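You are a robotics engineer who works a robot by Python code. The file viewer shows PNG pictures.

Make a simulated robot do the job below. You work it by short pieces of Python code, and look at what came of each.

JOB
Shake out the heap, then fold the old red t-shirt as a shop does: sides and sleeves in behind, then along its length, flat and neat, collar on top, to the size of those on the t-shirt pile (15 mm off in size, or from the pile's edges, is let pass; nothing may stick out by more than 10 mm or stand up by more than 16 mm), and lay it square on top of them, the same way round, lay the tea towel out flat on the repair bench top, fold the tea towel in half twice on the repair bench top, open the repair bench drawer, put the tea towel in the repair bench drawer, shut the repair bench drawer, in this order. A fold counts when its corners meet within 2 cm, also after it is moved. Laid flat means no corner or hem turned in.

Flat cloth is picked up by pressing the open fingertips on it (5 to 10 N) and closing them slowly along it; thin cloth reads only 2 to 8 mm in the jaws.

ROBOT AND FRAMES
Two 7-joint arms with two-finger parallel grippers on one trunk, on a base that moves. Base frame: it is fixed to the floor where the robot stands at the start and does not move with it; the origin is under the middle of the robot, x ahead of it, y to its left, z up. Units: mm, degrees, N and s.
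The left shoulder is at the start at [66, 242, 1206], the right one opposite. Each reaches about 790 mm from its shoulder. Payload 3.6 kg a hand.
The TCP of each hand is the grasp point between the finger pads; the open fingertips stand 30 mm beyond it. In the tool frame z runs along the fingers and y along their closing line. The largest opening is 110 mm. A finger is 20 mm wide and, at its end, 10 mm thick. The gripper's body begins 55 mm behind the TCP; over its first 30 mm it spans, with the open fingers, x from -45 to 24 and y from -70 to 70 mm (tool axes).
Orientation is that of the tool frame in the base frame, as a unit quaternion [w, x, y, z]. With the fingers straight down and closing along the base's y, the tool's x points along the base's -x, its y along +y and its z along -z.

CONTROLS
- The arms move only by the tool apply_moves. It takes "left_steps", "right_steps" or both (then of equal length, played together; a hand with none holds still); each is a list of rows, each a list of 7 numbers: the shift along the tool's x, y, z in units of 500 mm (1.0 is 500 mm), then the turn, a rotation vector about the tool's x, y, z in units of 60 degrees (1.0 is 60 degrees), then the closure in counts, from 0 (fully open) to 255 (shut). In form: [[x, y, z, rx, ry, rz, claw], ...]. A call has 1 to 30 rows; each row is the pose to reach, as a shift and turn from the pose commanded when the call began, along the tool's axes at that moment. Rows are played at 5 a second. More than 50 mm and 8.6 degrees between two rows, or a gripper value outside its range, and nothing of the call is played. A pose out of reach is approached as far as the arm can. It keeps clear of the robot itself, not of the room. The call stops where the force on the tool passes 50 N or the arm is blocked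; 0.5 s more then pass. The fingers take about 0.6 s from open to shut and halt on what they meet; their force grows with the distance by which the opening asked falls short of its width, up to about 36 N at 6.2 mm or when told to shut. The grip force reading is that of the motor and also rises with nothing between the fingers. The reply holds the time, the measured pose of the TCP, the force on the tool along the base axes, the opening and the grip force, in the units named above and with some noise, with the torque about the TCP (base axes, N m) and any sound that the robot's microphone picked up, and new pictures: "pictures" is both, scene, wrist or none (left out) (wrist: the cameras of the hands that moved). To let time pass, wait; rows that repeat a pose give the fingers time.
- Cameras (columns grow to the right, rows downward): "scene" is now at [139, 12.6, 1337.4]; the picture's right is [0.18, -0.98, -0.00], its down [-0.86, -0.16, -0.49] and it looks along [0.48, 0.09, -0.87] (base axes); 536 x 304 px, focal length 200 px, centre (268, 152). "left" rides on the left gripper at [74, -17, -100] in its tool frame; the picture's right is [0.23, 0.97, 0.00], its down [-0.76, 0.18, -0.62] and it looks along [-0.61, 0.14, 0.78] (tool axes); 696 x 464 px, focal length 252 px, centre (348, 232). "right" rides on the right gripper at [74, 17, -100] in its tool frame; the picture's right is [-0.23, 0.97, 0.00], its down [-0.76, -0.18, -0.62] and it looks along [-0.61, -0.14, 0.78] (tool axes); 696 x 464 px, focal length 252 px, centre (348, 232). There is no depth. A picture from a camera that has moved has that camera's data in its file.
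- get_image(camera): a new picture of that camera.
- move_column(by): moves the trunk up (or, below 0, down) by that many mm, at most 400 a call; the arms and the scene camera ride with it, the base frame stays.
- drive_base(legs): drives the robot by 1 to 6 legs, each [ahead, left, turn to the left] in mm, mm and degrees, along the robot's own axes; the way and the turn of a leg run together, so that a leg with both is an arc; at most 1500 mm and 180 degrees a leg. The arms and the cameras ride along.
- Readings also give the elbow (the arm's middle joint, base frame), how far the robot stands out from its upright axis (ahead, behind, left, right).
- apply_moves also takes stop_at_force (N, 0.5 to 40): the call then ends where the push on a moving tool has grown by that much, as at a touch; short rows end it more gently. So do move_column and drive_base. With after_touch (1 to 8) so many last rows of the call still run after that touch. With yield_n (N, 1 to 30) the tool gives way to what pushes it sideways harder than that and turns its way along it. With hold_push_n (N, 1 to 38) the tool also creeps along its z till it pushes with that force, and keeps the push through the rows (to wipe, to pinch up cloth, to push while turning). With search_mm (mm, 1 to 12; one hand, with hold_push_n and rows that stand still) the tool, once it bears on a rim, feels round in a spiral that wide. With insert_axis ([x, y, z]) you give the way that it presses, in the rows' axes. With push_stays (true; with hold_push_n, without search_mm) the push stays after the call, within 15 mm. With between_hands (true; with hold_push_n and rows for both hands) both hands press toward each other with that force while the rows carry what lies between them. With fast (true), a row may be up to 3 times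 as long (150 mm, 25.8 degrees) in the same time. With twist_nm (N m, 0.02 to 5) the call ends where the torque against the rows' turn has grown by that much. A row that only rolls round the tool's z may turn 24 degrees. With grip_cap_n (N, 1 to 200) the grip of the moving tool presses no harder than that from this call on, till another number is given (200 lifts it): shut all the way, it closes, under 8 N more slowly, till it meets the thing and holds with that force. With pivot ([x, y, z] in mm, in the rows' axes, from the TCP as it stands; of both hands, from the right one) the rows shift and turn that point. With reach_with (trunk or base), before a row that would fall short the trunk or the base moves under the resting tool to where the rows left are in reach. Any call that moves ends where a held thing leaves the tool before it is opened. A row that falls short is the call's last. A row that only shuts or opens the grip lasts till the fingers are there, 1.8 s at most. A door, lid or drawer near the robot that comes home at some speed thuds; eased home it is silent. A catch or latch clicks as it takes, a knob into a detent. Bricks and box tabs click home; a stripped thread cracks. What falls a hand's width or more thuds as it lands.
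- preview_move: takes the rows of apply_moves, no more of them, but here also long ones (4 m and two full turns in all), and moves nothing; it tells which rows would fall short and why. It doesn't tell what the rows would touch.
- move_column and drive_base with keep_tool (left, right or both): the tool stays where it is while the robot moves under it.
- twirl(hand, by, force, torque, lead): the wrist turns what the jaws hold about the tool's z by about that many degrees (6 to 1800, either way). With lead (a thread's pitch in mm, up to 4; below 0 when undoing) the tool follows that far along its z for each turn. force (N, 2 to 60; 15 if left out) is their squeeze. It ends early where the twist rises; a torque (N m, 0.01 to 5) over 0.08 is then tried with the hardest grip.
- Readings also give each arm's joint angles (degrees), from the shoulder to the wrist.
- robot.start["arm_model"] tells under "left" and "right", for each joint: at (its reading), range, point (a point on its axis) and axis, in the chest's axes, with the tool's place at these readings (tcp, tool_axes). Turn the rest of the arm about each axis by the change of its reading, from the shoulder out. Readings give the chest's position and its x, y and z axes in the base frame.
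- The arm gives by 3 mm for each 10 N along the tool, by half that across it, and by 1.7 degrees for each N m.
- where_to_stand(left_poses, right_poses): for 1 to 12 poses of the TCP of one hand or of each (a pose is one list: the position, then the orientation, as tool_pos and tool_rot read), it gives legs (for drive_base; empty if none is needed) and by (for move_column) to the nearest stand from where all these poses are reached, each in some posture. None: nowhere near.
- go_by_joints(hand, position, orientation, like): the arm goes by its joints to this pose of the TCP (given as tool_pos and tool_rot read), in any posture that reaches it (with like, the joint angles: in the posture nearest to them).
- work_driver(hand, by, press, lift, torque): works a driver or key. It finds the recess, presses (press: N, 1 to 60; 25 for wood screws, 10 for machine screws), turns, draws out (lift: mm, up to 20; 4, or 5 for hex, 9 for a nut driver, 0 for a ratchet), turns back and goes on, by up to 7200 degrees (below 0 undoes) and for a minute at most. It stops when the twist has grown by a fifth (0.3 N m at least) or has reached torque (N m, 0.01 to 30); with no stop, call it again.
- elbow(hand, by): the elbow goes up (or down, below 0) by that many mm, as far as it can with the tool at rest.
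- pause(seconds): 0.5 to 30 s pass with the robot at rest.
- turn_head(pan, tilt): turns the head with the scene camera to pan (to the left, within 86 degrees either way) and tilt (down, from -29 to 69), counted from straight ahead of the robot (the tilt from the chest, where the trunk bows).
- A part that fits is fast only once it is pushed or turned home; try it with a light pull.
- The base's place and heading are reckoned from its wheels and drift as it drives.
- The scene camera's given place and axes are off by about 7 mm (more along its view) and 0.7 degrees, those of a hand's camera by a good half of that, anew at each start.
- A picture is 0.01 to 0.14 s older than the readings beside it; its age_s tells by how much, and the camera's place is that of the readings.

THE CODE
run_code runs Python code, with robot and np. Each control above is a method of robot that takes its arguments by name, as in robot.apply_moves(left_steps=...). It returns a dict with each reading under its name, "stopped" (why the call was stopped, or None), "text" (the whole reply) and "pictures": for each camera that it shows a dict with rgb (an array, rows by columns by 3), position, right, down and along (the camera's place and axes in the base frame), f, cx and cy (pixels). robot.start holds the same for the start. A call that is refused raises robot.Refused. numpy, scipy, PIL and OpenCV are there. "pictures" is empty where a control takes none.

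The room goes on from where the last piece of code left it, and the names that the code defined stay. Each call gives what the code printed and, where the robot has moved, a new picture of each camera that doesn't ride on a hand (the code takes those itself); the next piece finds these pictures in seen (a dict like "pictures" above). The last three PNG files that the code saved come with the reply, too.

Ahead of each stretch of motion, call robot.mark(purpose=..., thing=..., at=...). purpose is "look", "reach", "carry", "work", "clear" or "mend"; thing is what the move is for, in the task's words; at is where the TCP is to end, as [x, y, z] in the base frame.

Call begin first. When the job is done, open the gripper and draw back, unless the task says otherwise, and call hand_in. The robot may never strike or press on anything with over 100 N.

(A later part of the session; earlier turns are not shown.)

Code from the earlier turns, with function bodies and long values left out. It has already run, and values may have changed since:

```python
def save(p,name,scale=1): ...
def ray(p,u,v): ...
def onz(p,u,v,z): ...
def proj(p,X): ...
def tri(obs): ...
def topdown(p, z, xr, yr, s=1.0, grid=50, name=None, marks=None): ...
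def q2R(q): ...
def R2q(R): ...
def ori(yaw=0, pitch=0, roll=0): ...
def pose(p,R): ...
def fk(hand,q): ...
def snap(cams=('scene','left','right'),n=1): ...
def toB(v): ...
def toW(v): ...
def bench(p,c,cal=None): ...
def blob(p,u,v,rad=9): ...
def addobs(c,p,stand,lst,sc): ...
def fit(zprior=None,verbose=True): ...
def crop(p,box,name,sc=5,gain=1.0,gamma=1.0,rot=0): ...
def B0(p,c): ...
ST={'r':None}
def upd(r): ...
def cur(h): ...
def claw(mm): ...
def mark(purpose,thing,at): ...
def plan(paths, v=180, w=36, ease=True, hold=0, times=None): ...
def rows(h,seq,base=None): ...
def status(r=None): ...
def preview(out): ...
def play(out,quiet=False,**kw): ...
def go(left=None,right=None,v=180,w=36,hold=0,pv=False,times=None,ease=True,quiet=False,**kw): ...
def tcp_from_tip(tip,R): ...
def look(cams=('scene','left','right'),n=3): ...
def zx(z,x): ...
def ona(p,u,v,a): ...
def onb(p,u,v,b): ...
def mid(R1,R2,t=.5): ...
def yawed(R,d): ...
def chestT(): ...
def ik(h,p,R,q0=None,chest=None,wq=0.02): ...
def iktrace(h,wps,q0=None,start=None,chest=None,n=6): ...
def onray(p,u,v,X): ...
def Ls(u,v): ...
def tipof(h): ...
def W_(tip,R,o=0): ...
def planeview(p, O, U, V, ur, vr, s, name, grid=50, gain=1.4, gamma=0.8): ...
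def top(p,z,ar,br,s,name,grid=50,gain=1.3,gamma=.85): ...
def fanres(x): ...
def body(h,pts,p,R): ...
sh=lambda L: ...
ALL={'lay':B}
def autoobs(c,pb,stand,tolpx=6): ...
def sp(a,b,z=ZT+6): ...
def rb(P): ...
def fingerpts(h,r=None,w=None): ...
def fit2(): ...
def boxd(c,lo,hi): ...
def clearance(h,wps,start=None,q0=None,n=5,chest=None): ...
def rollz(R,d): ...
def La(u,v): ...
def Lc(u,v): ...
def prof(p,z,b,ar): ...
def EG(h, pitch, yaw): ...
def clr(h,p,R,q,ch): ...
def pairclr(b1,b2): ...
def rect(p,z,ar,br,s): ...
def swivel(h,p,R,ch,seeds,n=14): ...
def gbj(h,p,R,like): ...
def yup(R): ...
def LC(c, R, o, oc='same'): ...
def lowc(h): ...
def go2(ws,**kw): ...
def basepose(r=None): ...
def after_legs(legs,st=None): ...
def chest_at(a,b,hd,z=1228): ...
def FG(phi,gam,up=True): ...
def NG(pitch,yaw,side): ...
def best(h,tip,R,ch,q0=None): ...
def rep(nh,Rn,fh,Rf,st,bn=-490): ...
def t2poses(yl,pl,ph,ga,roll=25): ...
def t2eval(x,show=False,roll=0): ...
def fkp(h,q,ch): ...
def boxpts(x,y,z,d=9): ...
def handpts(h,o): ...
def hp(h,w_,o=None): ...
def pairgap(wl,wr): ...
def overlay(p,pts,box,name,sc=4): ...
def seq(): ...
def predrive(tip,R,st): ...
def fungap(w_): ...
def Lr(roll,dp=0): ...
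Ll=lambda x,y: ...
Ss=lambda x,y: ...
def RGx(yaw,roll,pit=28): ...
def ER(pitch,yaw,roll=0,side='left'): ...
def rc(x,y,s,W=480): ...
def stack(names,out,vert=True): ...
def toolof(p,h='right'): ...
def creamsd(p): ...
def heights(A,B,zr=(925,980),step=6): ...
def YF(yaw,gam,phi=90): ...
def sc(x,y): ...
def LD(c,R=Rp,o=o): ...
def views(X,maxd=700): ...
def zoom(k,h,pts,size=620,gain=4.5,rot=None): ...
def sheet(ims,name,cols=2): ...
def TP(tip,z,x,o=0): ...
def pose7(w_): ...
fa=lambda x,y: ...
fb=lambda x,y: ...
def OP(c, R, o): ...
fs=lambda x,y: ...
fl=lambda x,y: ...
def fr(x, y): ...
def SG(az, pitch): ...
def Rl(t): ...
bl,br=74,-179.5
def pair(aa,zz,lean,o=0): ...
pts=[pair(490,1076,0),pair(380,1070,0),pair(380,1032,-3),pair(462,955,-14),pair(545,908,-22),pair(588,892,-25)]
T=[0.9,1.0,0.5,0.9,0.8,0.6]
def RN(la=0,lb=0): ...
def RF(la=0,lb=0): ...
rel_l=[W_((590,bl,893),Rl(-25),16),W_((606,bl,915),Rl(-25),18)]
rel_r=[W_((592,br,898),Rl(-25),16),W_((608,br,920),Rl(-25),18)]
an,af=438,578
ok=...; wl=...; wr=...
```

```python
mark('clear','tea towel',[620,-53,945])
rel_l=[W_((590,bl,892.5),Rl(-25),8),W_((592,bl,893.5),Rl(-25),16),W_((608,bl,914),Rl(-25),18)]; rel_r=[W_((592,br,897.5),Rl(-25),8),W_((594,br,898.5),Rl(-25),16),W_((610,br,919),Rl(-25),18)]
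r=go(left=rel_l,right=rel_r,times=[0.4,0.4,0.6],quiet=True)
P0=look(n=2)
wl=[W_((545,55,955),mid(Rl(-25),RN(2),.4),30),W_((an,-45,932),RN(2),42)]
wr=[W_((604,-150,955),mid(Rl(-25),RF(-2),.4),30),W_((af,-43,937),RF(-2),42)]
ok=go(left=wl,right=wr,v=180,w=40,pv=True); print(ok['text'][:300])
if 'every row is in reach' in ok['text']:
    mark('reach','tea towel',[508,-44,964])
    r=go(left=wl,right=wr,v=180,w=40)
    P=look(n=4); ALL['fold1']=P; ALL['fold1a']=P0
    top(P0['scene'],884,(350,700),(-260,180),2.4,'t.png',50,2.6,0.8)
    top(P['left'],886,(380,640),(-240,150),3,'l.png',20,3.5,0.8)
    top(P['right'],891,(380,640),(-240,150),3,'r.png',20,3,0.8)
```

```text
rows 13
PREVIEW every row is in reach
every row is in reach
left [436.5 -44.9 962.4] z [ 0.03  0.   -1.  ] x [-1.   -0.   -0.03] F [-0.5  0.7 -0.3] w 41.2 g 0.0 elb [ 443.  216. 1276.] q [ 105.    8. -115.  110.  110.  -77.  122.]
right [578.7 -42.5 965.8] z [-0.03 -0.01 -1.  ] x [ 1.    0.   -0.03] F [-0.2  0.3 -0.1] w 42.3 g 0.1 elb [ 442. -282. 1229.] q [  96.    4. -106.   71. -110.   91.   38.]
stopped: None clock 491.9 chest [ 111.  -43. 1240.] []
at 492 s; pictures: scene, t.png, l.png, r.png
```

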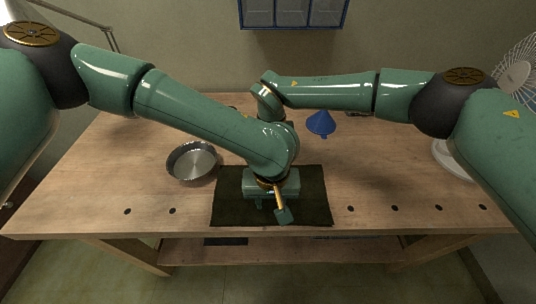

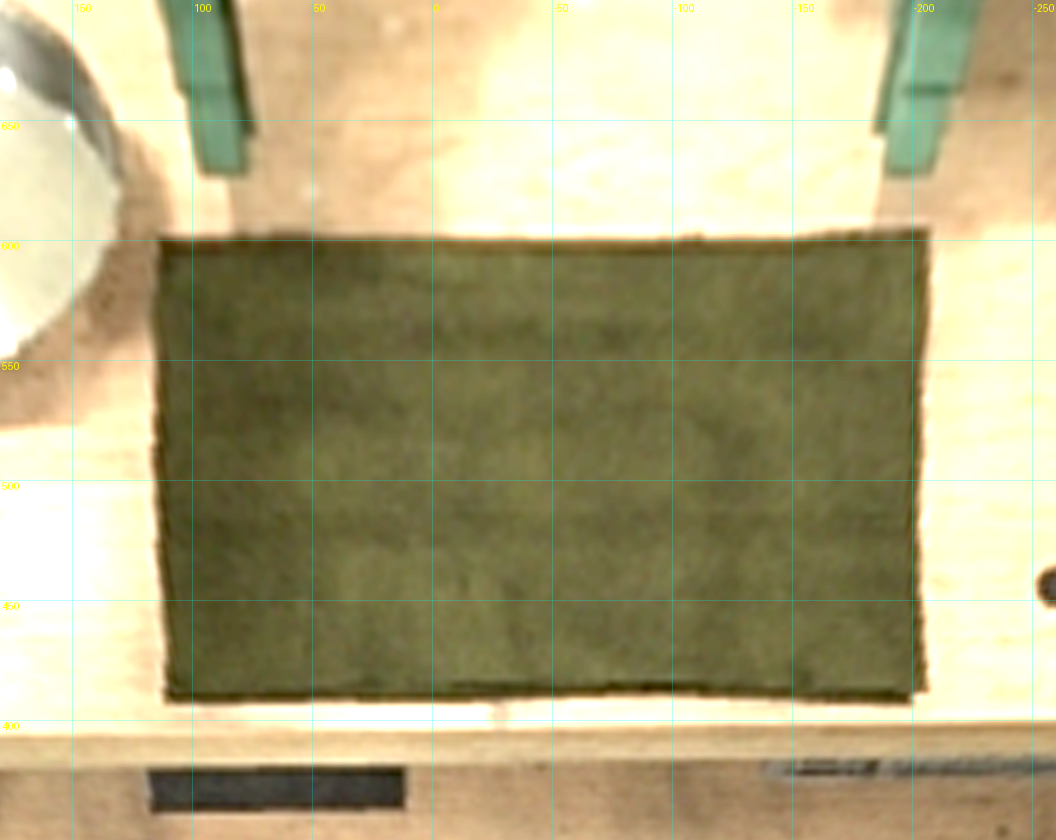

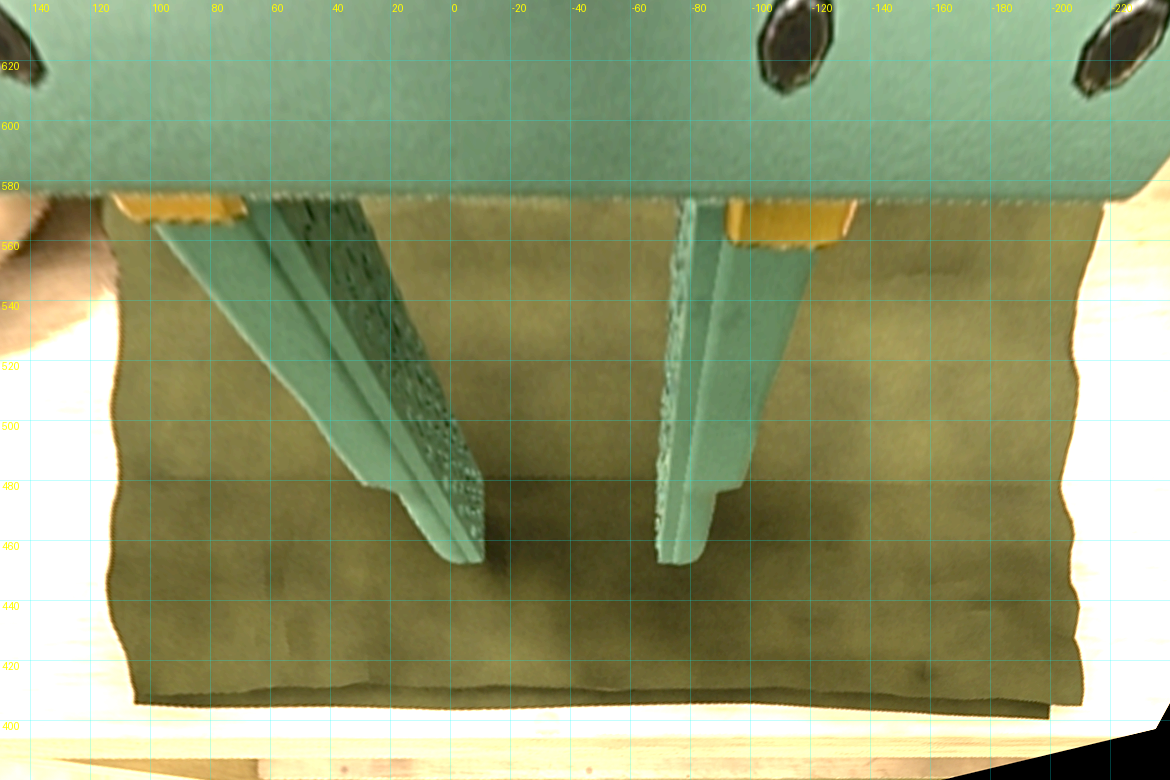

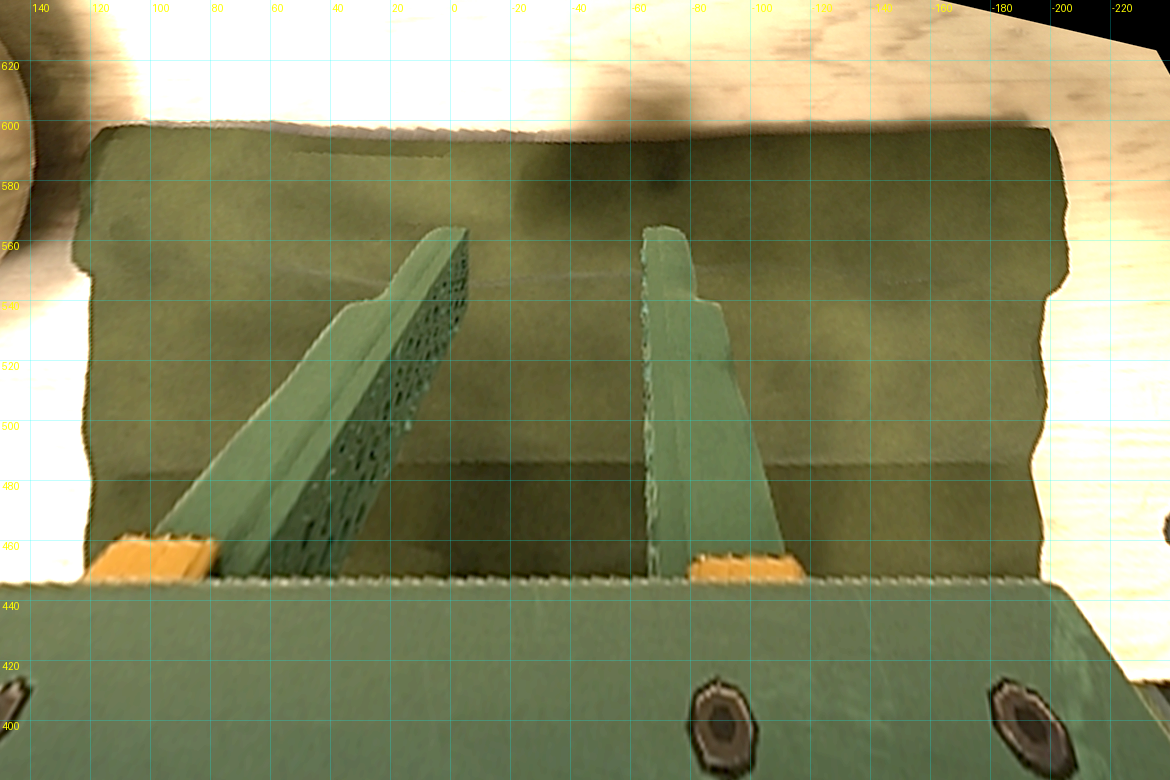

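```python
an,af=430,575
r=go(left=[W_((an,-47,908),RN(1),44),W_((an,-47,885),RN(0),44)],right=[W_((af,-43.5,913),RF(-1),44),W_((af,-43.5,891),RF(0),44)],times=[0.5,0.5],quiet=True)
r=play({h:[(cur(h)[0],cur(h)[1],claw(44))]*5 for h in ('left','right')},hold_push_n=6)
print(tipof('left'),tipof('right'))
P1=look(('left','right'),n=2)
mark('work','tea towel',[502,-45,916])
cl=[claw(o) for o in (37,30,24,18,12,6)]+[255,255,255]
r=play({h:[(cur(h)[0],cur(h)[1],c) for c in cl] for h in ('left','right')},hold_push_n=6)
print(tipof('left'),tipof('right'))
P=look(n=3)
top(P['scene'],884,(350,700),(-260,180),2.4,'t.png',50,2.6,0.8)
crop(P['left'],(60,40,640,320),'l.png',2,3,0.8); crop(P['right'],(60,40,640,320),'r.png',2,3,0.8)
```

```text
left [430.1 -47.1 912.4] z [ 0. -0. -1.] x [-1.  0. -0.] F [0.9 1.6 7. ] w 44.1 g 0.1 elb [ 446.  209. 1237.] q [  98.    7. -118.  106.  104.  -74.  121.]
right [575.3 -43.5 917.4] z [ 0.01  0.   -1.  ] x [ 1.   -0.    0.01] F [-1.  -0.7  6.5] w 42.3 g 0.0 elb [ 439. -283. 1200.] q [  90.    4. -107.   71. -114.   84.   42.]
stopped: None clock 494.4 chest [ 110.  -43. 1241.] []
[430.2417102  -47.21392839 882.40029997] [575.53570628 -43.36202416 887.40077981]
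left [430.1 -47.  912.5] z [ 0. -0. -1.] x [-1.  0. -0.] F [-0.5  1.3  6.2] w 2.9 g 36.0 elb [ 446.  209. 1237.] q [  98.    7. -118.  106.  104.  -74.  121.]
right [575.2 -42.7 917.5] z [ 0.01  0.01 -1.  ] x [ 1.   -0.    0.01] F [-0.3  1.5  5.7] w 8.1 g 16.6 elb [ 439. -284. 1199.] q [  90.    4. -107.   71. -114.   84.   43.]
stopped: None clock 502.8 chest [ 110.  -43. 1240.] []
[430.19101192 -47.17057845 882.50029993] [575.432733   -42.58204607 887.50107973]
at 503 s; pictures: scene, t.png, l.png, r.png
```

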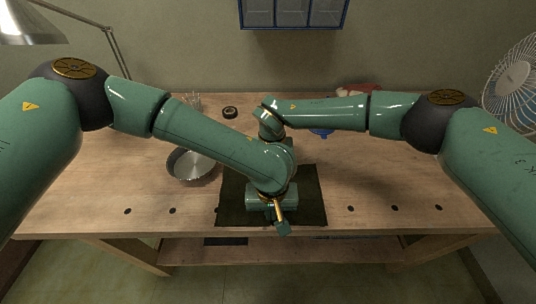

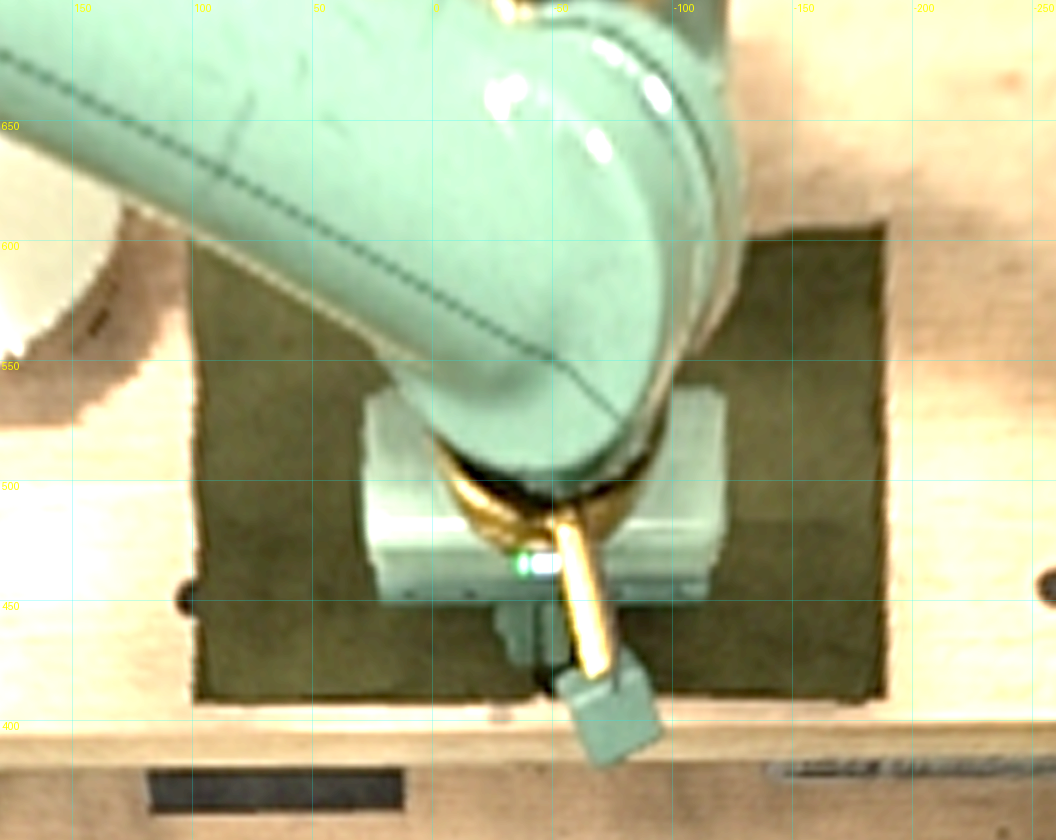

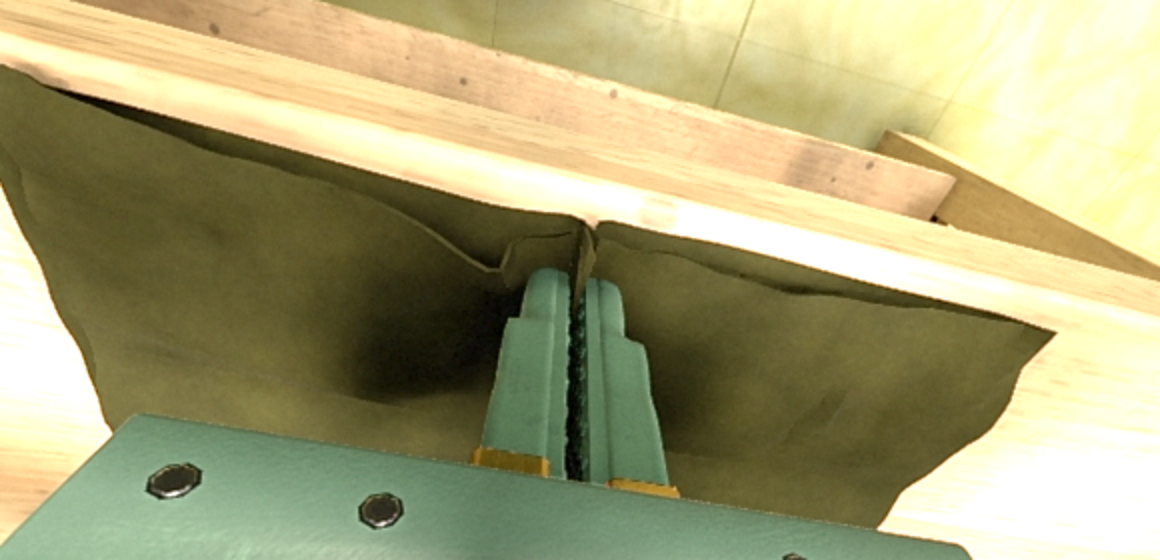

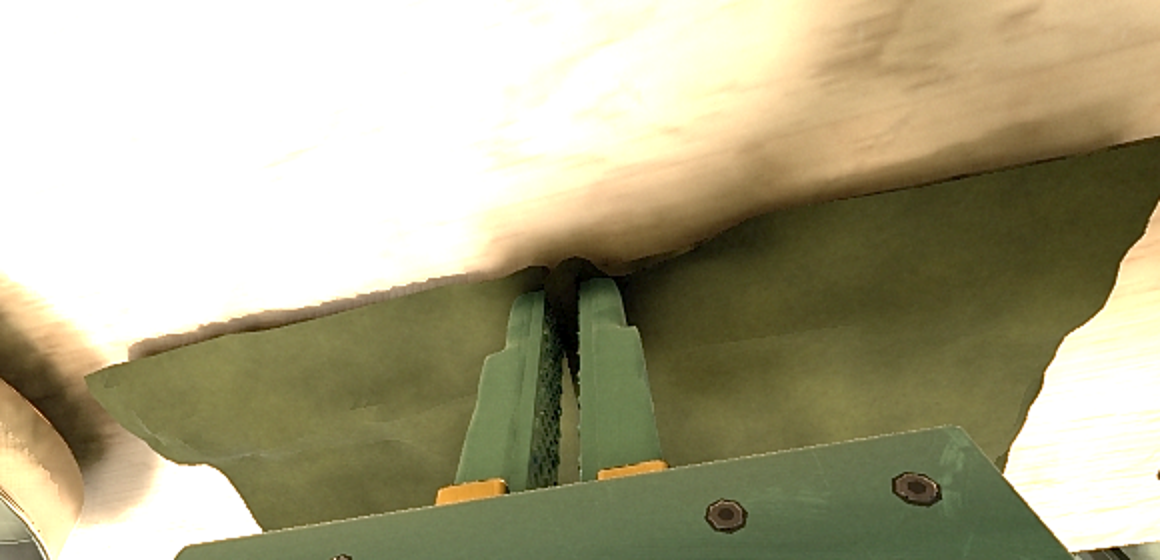

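```python
print(ST['r']['text'][:200])
P=look(('left','right'),n=5)
crop(P['left'],(270,120,420,220),'l.png',7,4,0.8); crop(P['right'],(280,130,420,240),'r.png',7,4,0.8)
top(P['left'],885,(385,520),(-220,130),3.4,'t.png',20,3.5,0.8)
```

```text
clock: 502.8
left_tool_pos: [432.6, 9.5, 912.5]
left_tool_rot: [0.001, -0.065, 0.998, -0.002]
left_force: [-0.7, 1.2, 6.2]
left_mean force: [-0.51, 0.7, 5.93]
left_wrist_torque: [-0.04, 0.01, -0.02]
l
at 503 s; pictures: l.png, r.png, t.png
```

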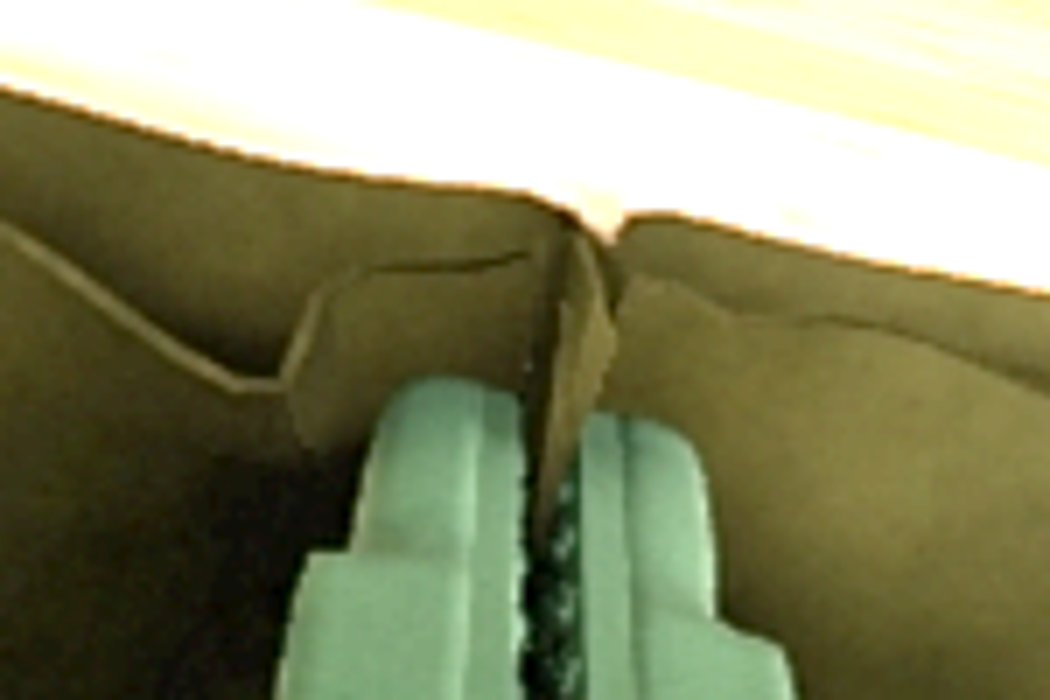

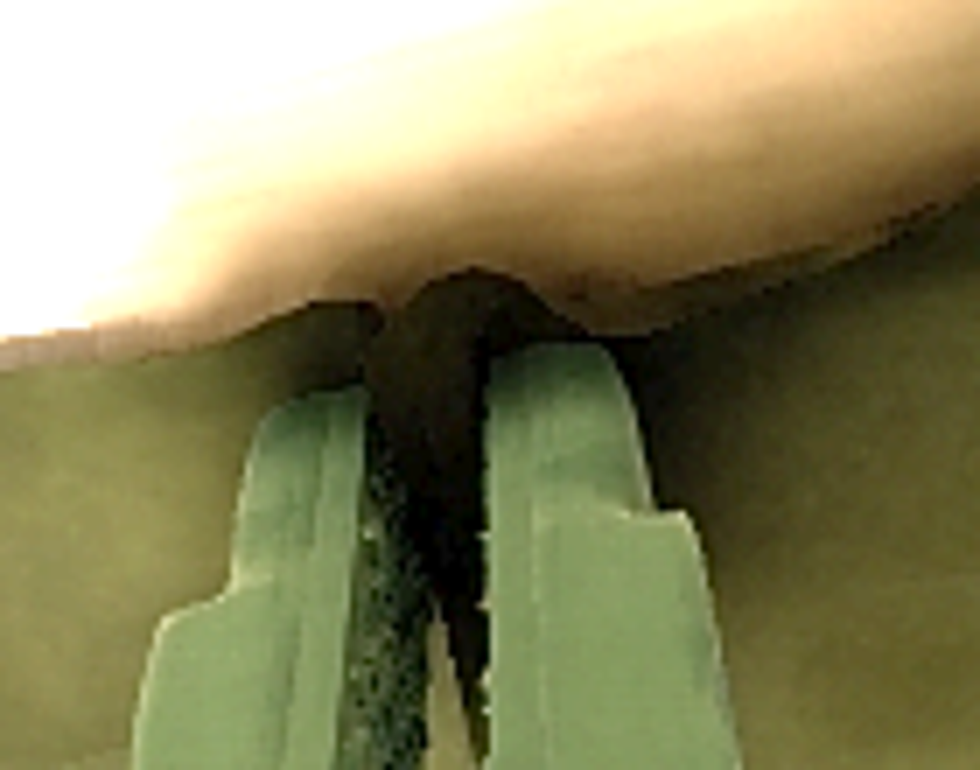

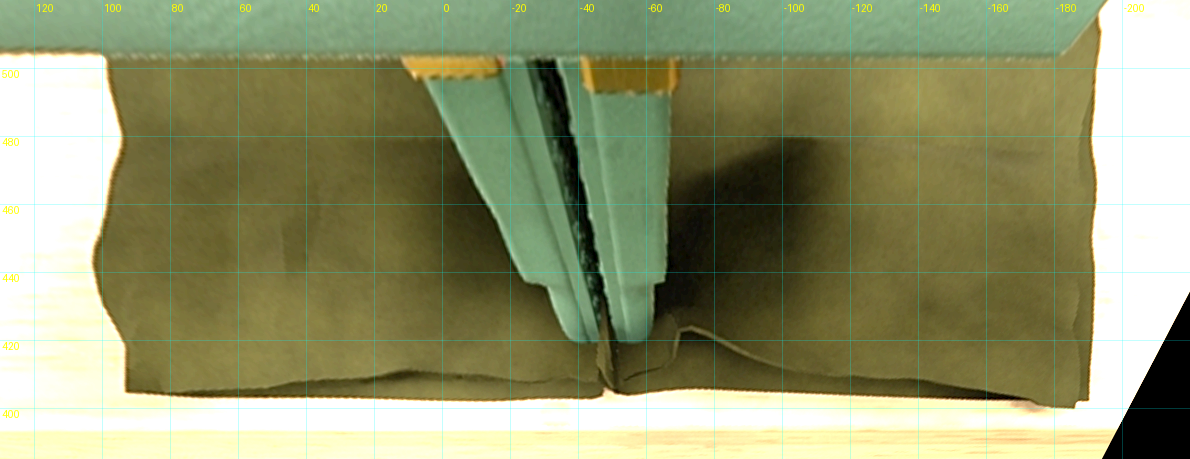

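```python
r=go(left=[W_((an,-47,890),RN(0),0),W_((an+2,-45,915),RN(0),0)],right=[W_((af,-43,895),RF(0),0),W_((af+2,-41,920),RF(0),0)],times=[0.4,0.5])
P=look(n=3)
top(P['scene'],884,(350,700),(-260,180),2.4,'t.png',50,2.6,0.8)
crop(P['left'],(100,40,600,300),'l.png',2.4,3,0.8); crop(P['right'],(100,40,600,300),'r.png',2.4,3,0.8)
```

```text
left [431.8 -44.9 942.1] z [ 0.    0.01 -1.  ] x [-1.  0. -0.] F [-0.5  0.6 -0.5] w 2.9 g 35.8 elb [ 445.  214. 1261.] q [ 102.    8. -116.  108.  109.  -76.  121.]
right [577.4 -41.6 946.8] z [-0. -0. -1.] x [ 1. -0. -0.] F [ 0.   0.  -0.5] w 8.0 g 16.3 elb [ 441. -283. 1218.] q [  94.    4. -107.   72. -112.   88.   41.]
stopped: None clock 504.3 chest [ 111.  -43. 1240.] []
at 504 s; pictures: scene, t.png, l.png, r.png
```

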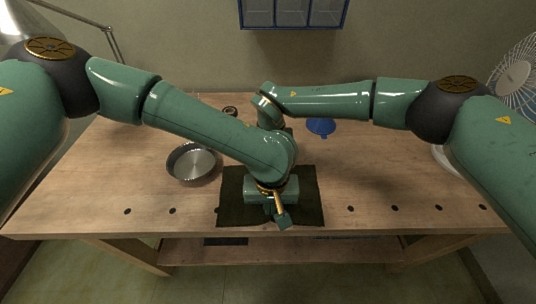

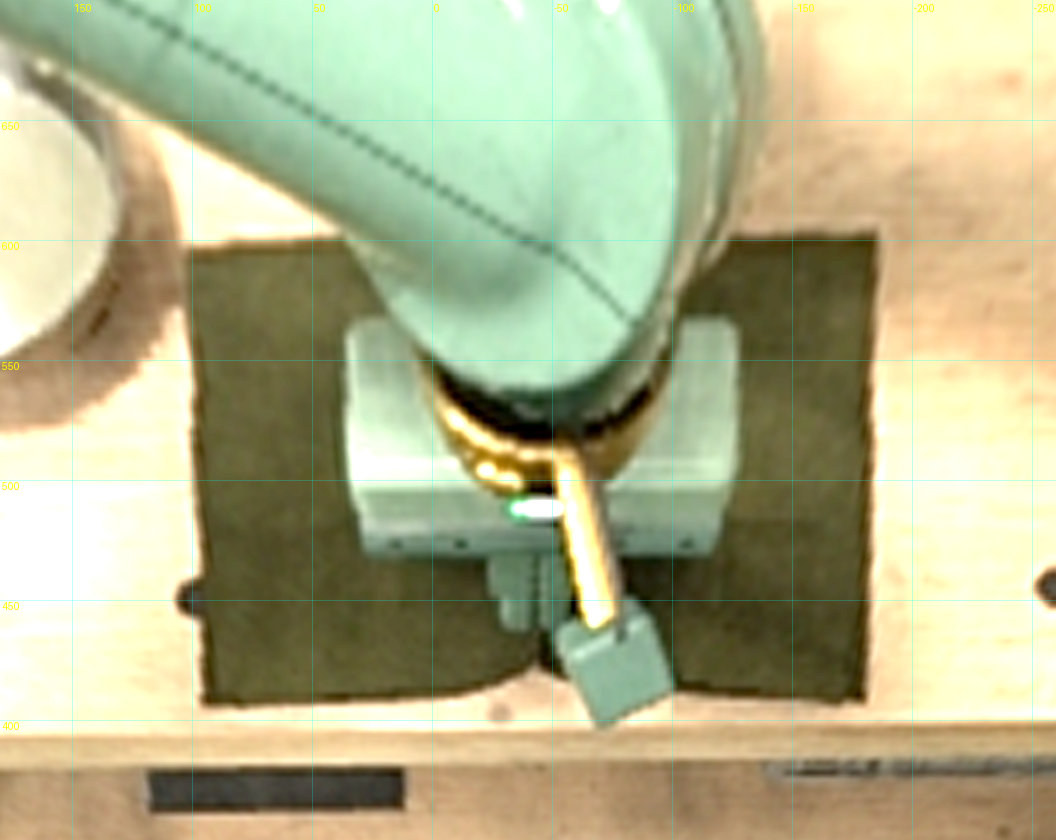

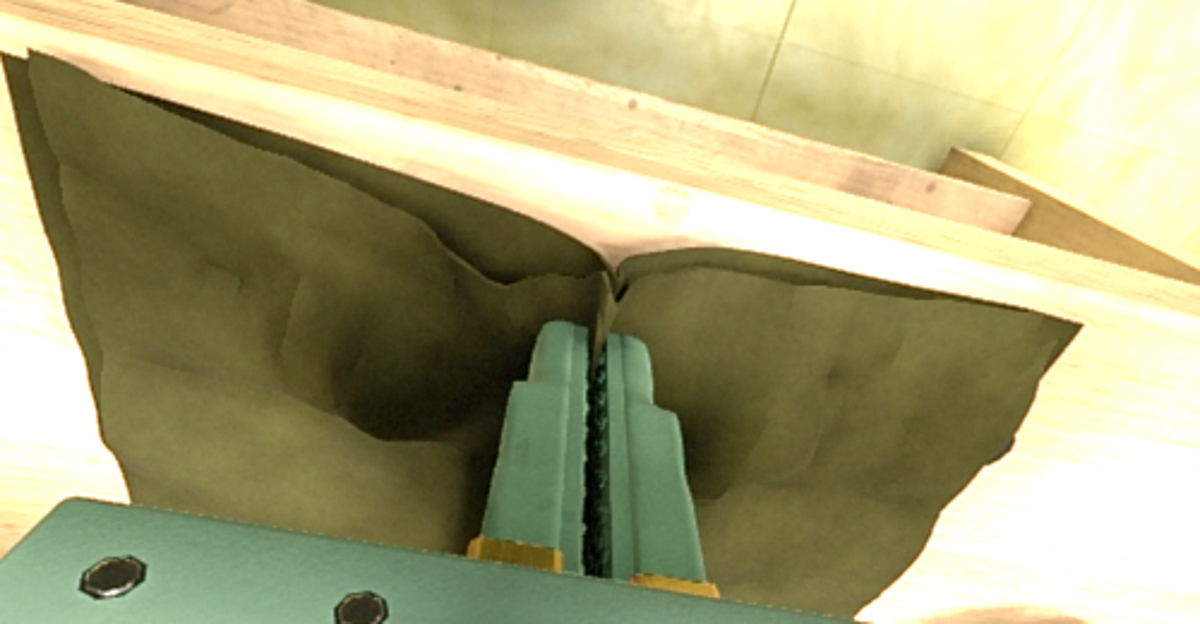

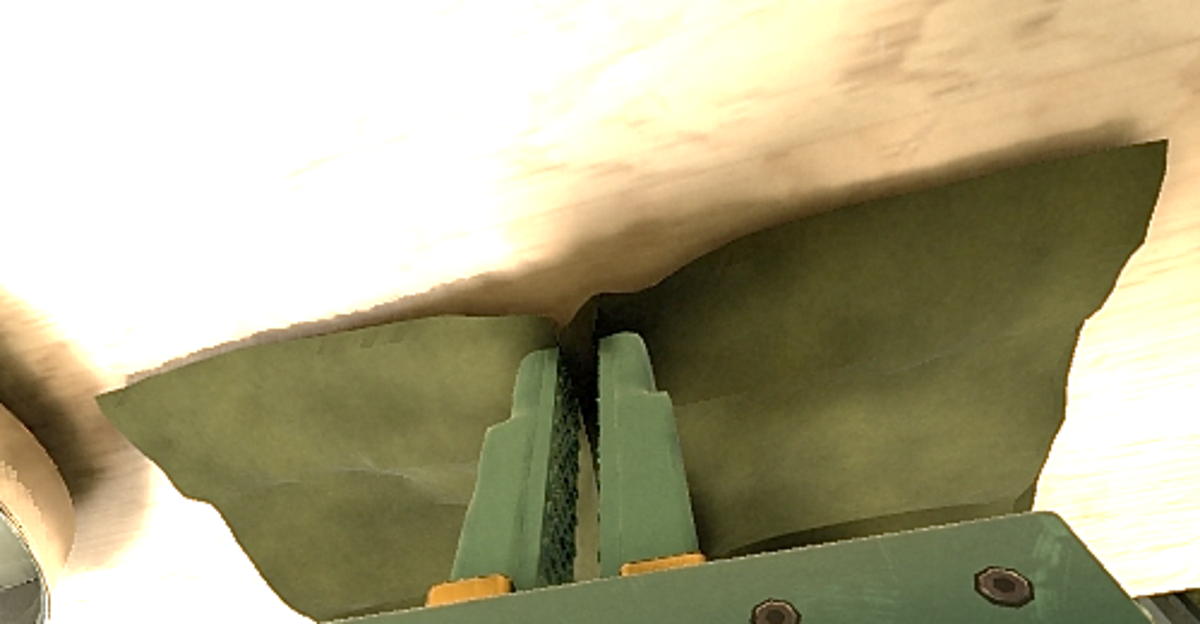

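```python
def pair2(bb,zz,lean=0,o=0,da=0): return W_((an+6+da,bb,zz),RN(0,lean),o),W_((af+6+da,bb+3.5,zz+5),RF(0,lean),o)
pts=[pair2(-30,985),pair2(5,1032),pair2(45,1038)]
wl=[p[0] for p in pts]; wr=[p[1] for p in pts]
ok=go(left=wl,right=wr,v=110,pv=True); print(ok['text'][:300])
if 'every row is in reach' in ok['text']:
    mark('work','tea towel',[508,47,1070])
    r=go(left=wl,right=wr,v=110)
    P=look(n=1)
    crop(P['scene'],(150,100,400,260),'s.png',4.5,2.4,0.8)
    crop(P['left'],(180,20,520,300),'l.png',3,3,0.8); crop(P['right'],(180,20,520,300),'r.png',3,3,0.8)
```

```text
rows 8
PREVIEW every row is in reach
every row is in reach
left [ 436.3   45.5 1068. ] z [-0. -0. -1.] x [-1.  0.  0.] F [ 0.1  0.6 -0.4] w 2.9 g 36.3 elb [ 401.  319. 1346.] q [ 120.   28. -112.  122.  128.  -84.  113.]
right [ 580.5   48.8 1073.3] z [ 0.  0. -1.] x [ 1. -0.  0.] F [-1.  -0.2 -0.2] w 8.0 g 16.0 elb [ 425. -195. 1284.] q [ 106.  -12. -103.   54. -105.  101.   32.]
stopped: None clock 506.3 chest [ 111.  -43. 1240.] []
at 507 s; pictures: scene, s.png, l.png, r.png
```

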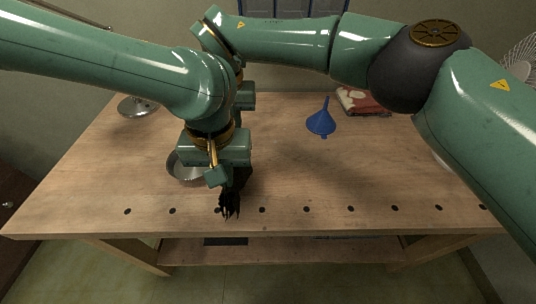

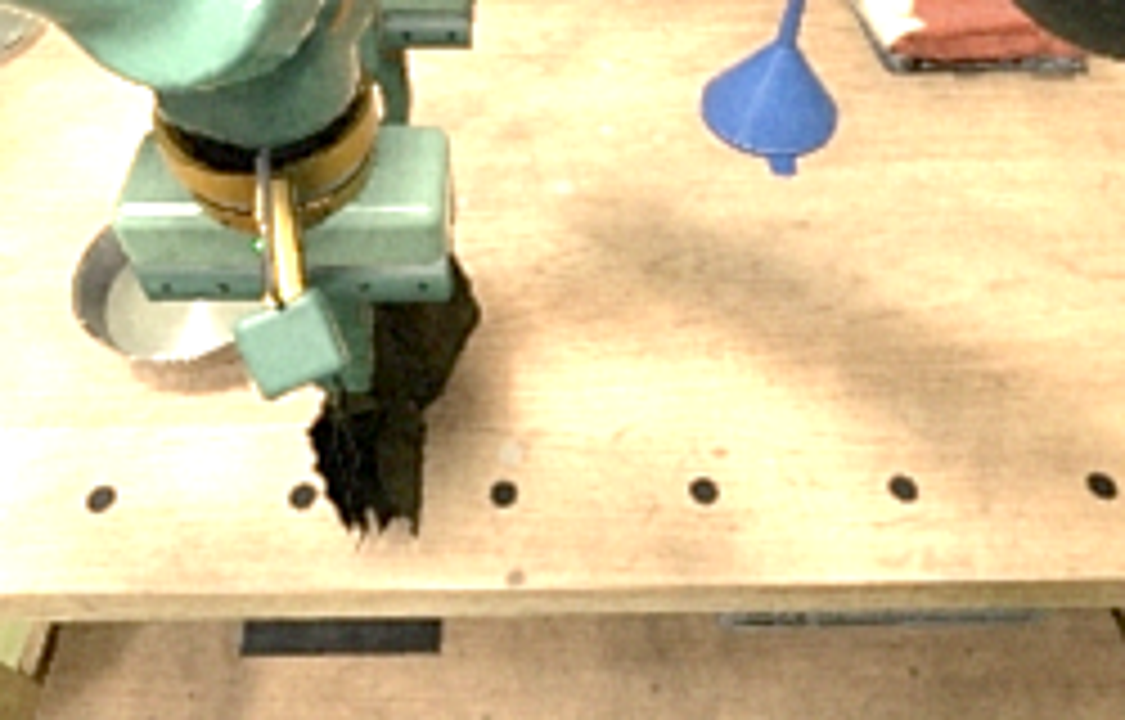

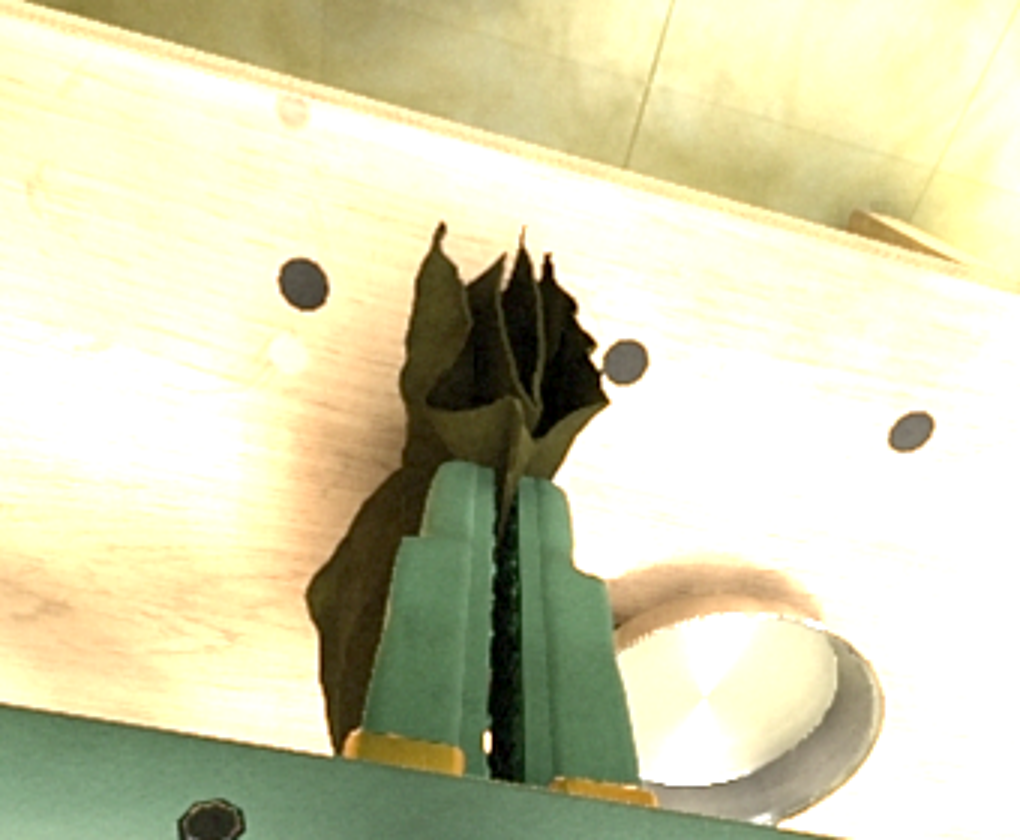

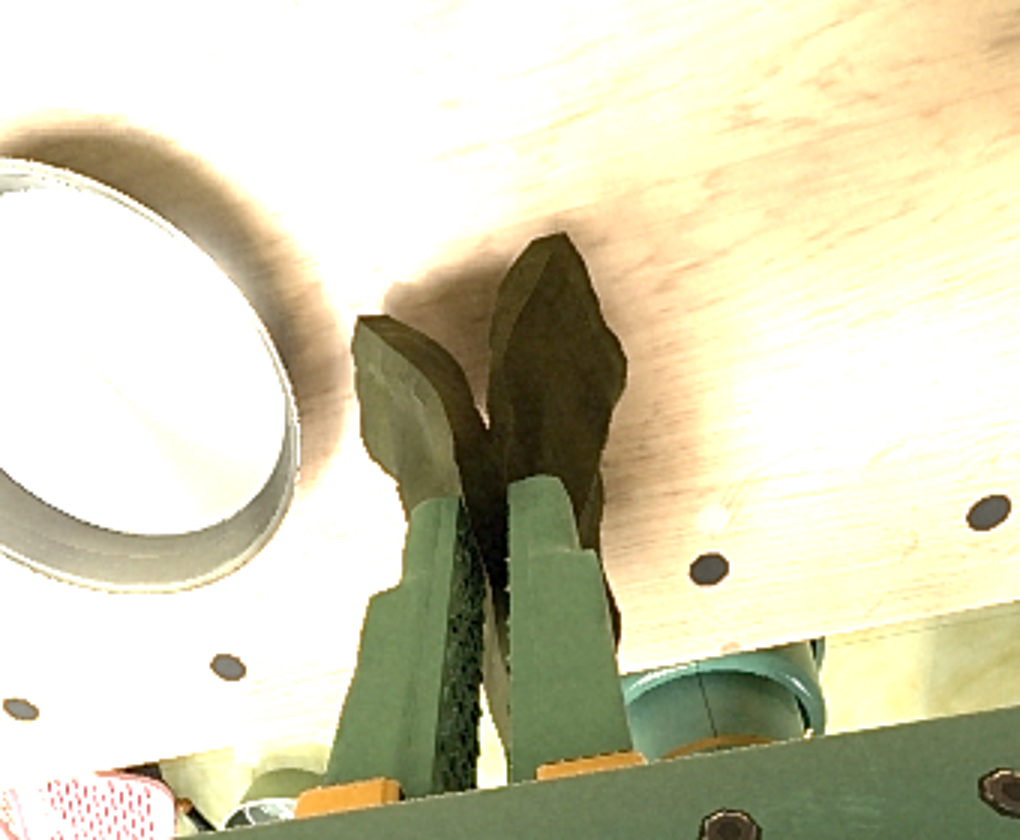

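```python
pts=[pair2(48,1036,14),pair2(35,1030,25),pair2(0,1014,25),pair2(-45,986,24)]
rest=[pair2(-90,945,22),pair2(-122,906,20),pair2(-135,893,20)]
wl=[p[0] for p in pts]; wr=[p[1] for p in pts]
ok=go(left=wl+[p[0] for p in rest],right=wr+[p[1] for p in rest],v=100,pv=True); print(ok['text'][:400])
if 'every row is in reach' in ok['text']:
    mark('work','tea towel',[508,-143,922])
    r=go(left=wl,right=wr,v=80,w=30)
    P=look(n=1)
    crop(P['scene'],(150,100,400,260),'s.png',4.5,2.4,0.8)
    crop(P['left'],(150,20,550,300),'l.png',2.8,3,0.8); crop(P['right'],(150,20,550,300),'r.png',2.8,3,0.8)
```

```text
rows 15
PREVIEW every row is in reach
every row is in reach
left [ 436.7  -57.8 1012.8] z [-0.    0.41 -0.91] x [-1.  0.  0.] F [-0.4  0.8 -0.5] w 2.9 g 36.0 elb [ 419.  114. 1333.] q [ 117.  -11. -120.   93.  143.  -97.  121.]
right [ 581.4  -53.7 1018.2] z [ 0.    0.41 -0.91] x [ 1. -0.  0.] F [-0.5  0.7 -0.1] w 8.0 g 16.1 elb [ 427. -376. 1213.] q [  91.   22.  -92.   86. -105.   77.   39.]
stopped: None clock 511.4 chest [ 111.  -43. 1241.] []
at 511 s; pictures: scene, s.png, l.png, r.png
```

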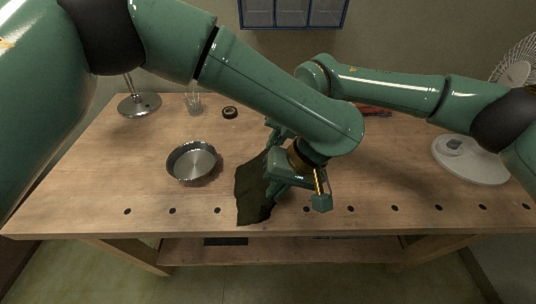

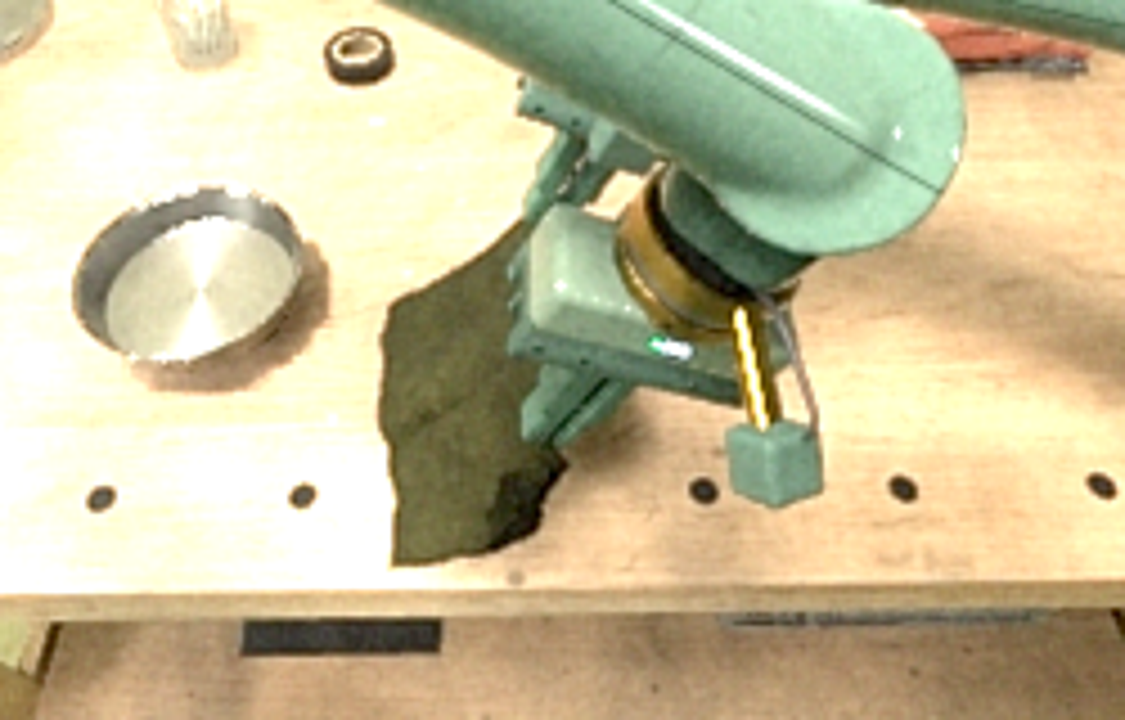

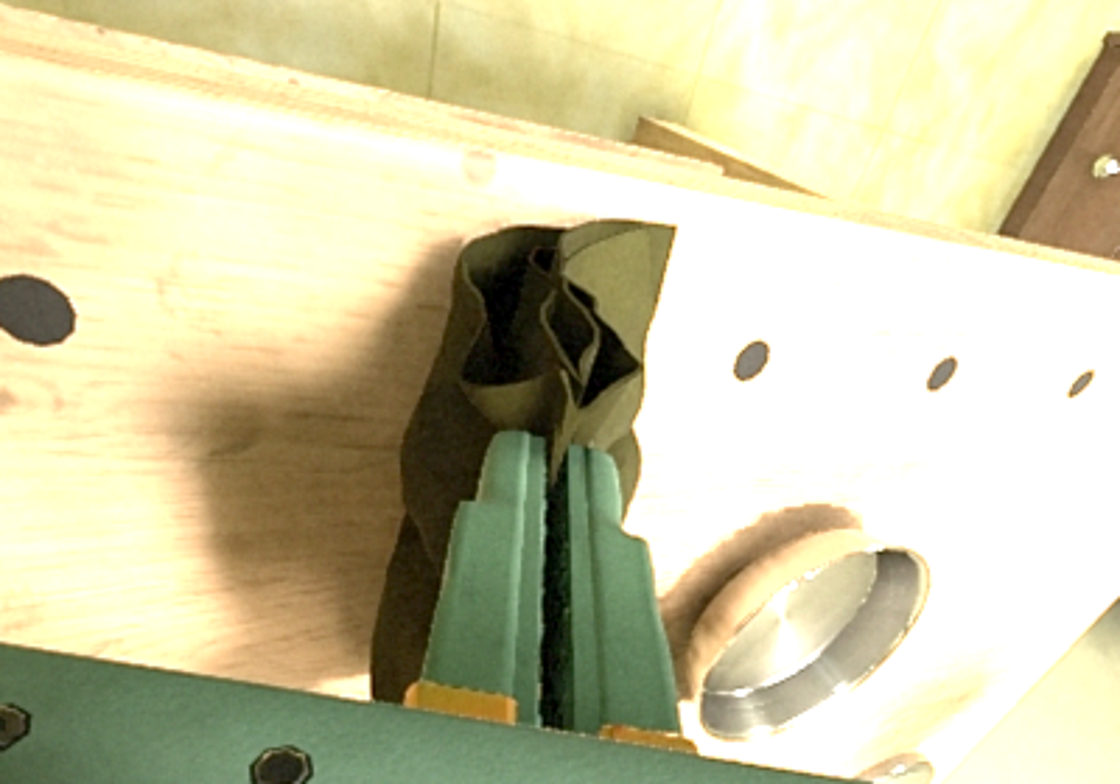

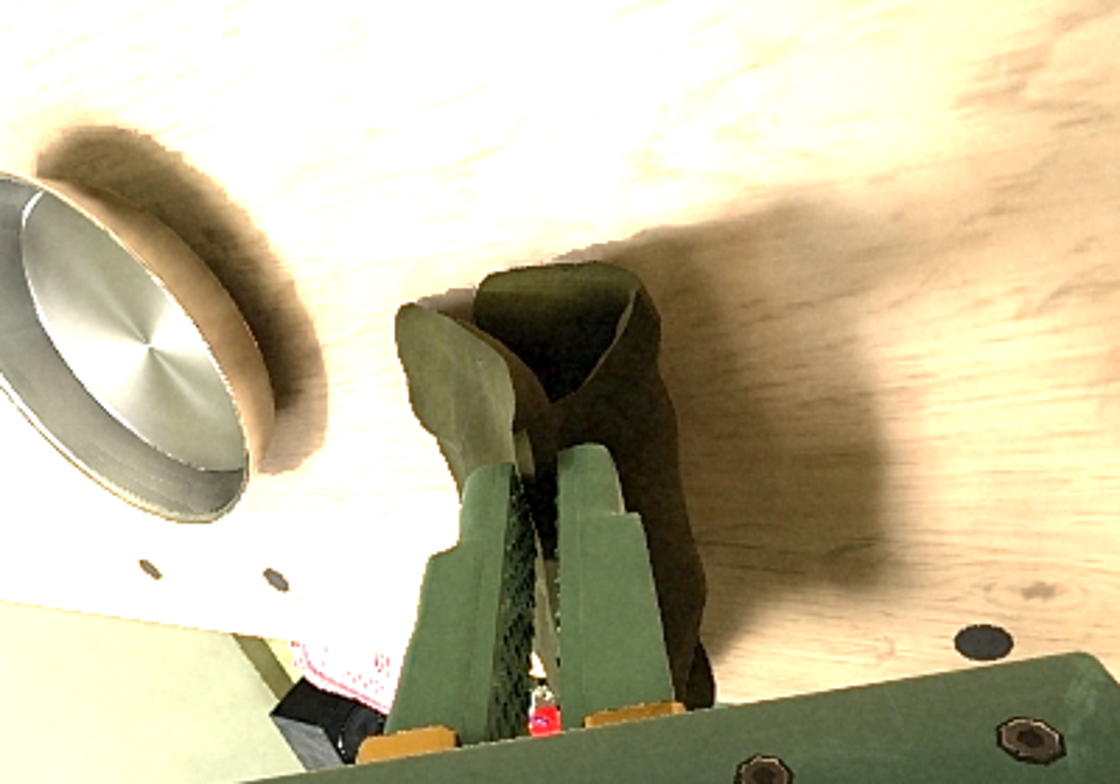

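```python
for be,ln in ((-145,18),(-140,16),(-135,15)):
    rest=[pair2(-90,945,21),pair2(-124,908,ln+1),pair2(be,893,ln)]
    wl=[p[0] for p in rest]; wr=[p[1] for p in rest]
    ok=go(left=wl,right=wr,v=90,pv=True); print(be,ln,ok['text'][:300])
    if 'every row is in reach' in ok['text']: break
if 'every row is in reach' in ok['text']:
    r=go(left=wl,right=wr,v=90,w=30)
    P=look(n=3)
    top(P['scene'],886,(380,640),(-200,80),3.6,'s.png',20,2.6,0.8)
    crop(P['left'],(200,20,696,330),'l.png',2.4,3,0.8); crop(P['right'],(0,20,496,330),'r.png',2.4,3,0.8)
```

```text
rows 8
PREVIEW every row is in reach
-145 18 every row is in reach
left [ 436.2 -153.8  922.4] z [ 0.    0.31 -0.95] x [-1.   -0.   -0.01] F [-0.7  0.8 -0.1] w 2.9 g 36.1 elb [ 410.   59. 1200.] q [  90.  -21. -111.   69.  126. -107.  125.]
right [ 581.4 -151.1  927.1] z [-0.    0.31 -0.95] x [ 1.  0. -0.] F [-0.9  1.  -0.3] w 8.0 g 16.2 elb [ 403. -425. 1181.] q [  85.   32.  -98.   86. -108.   73.   32.]
stopped: None clock 513.5 chest [ 111.  -43. 1240.] []
at 513 s; pictures: scene, s.png, l.png, r.png
```

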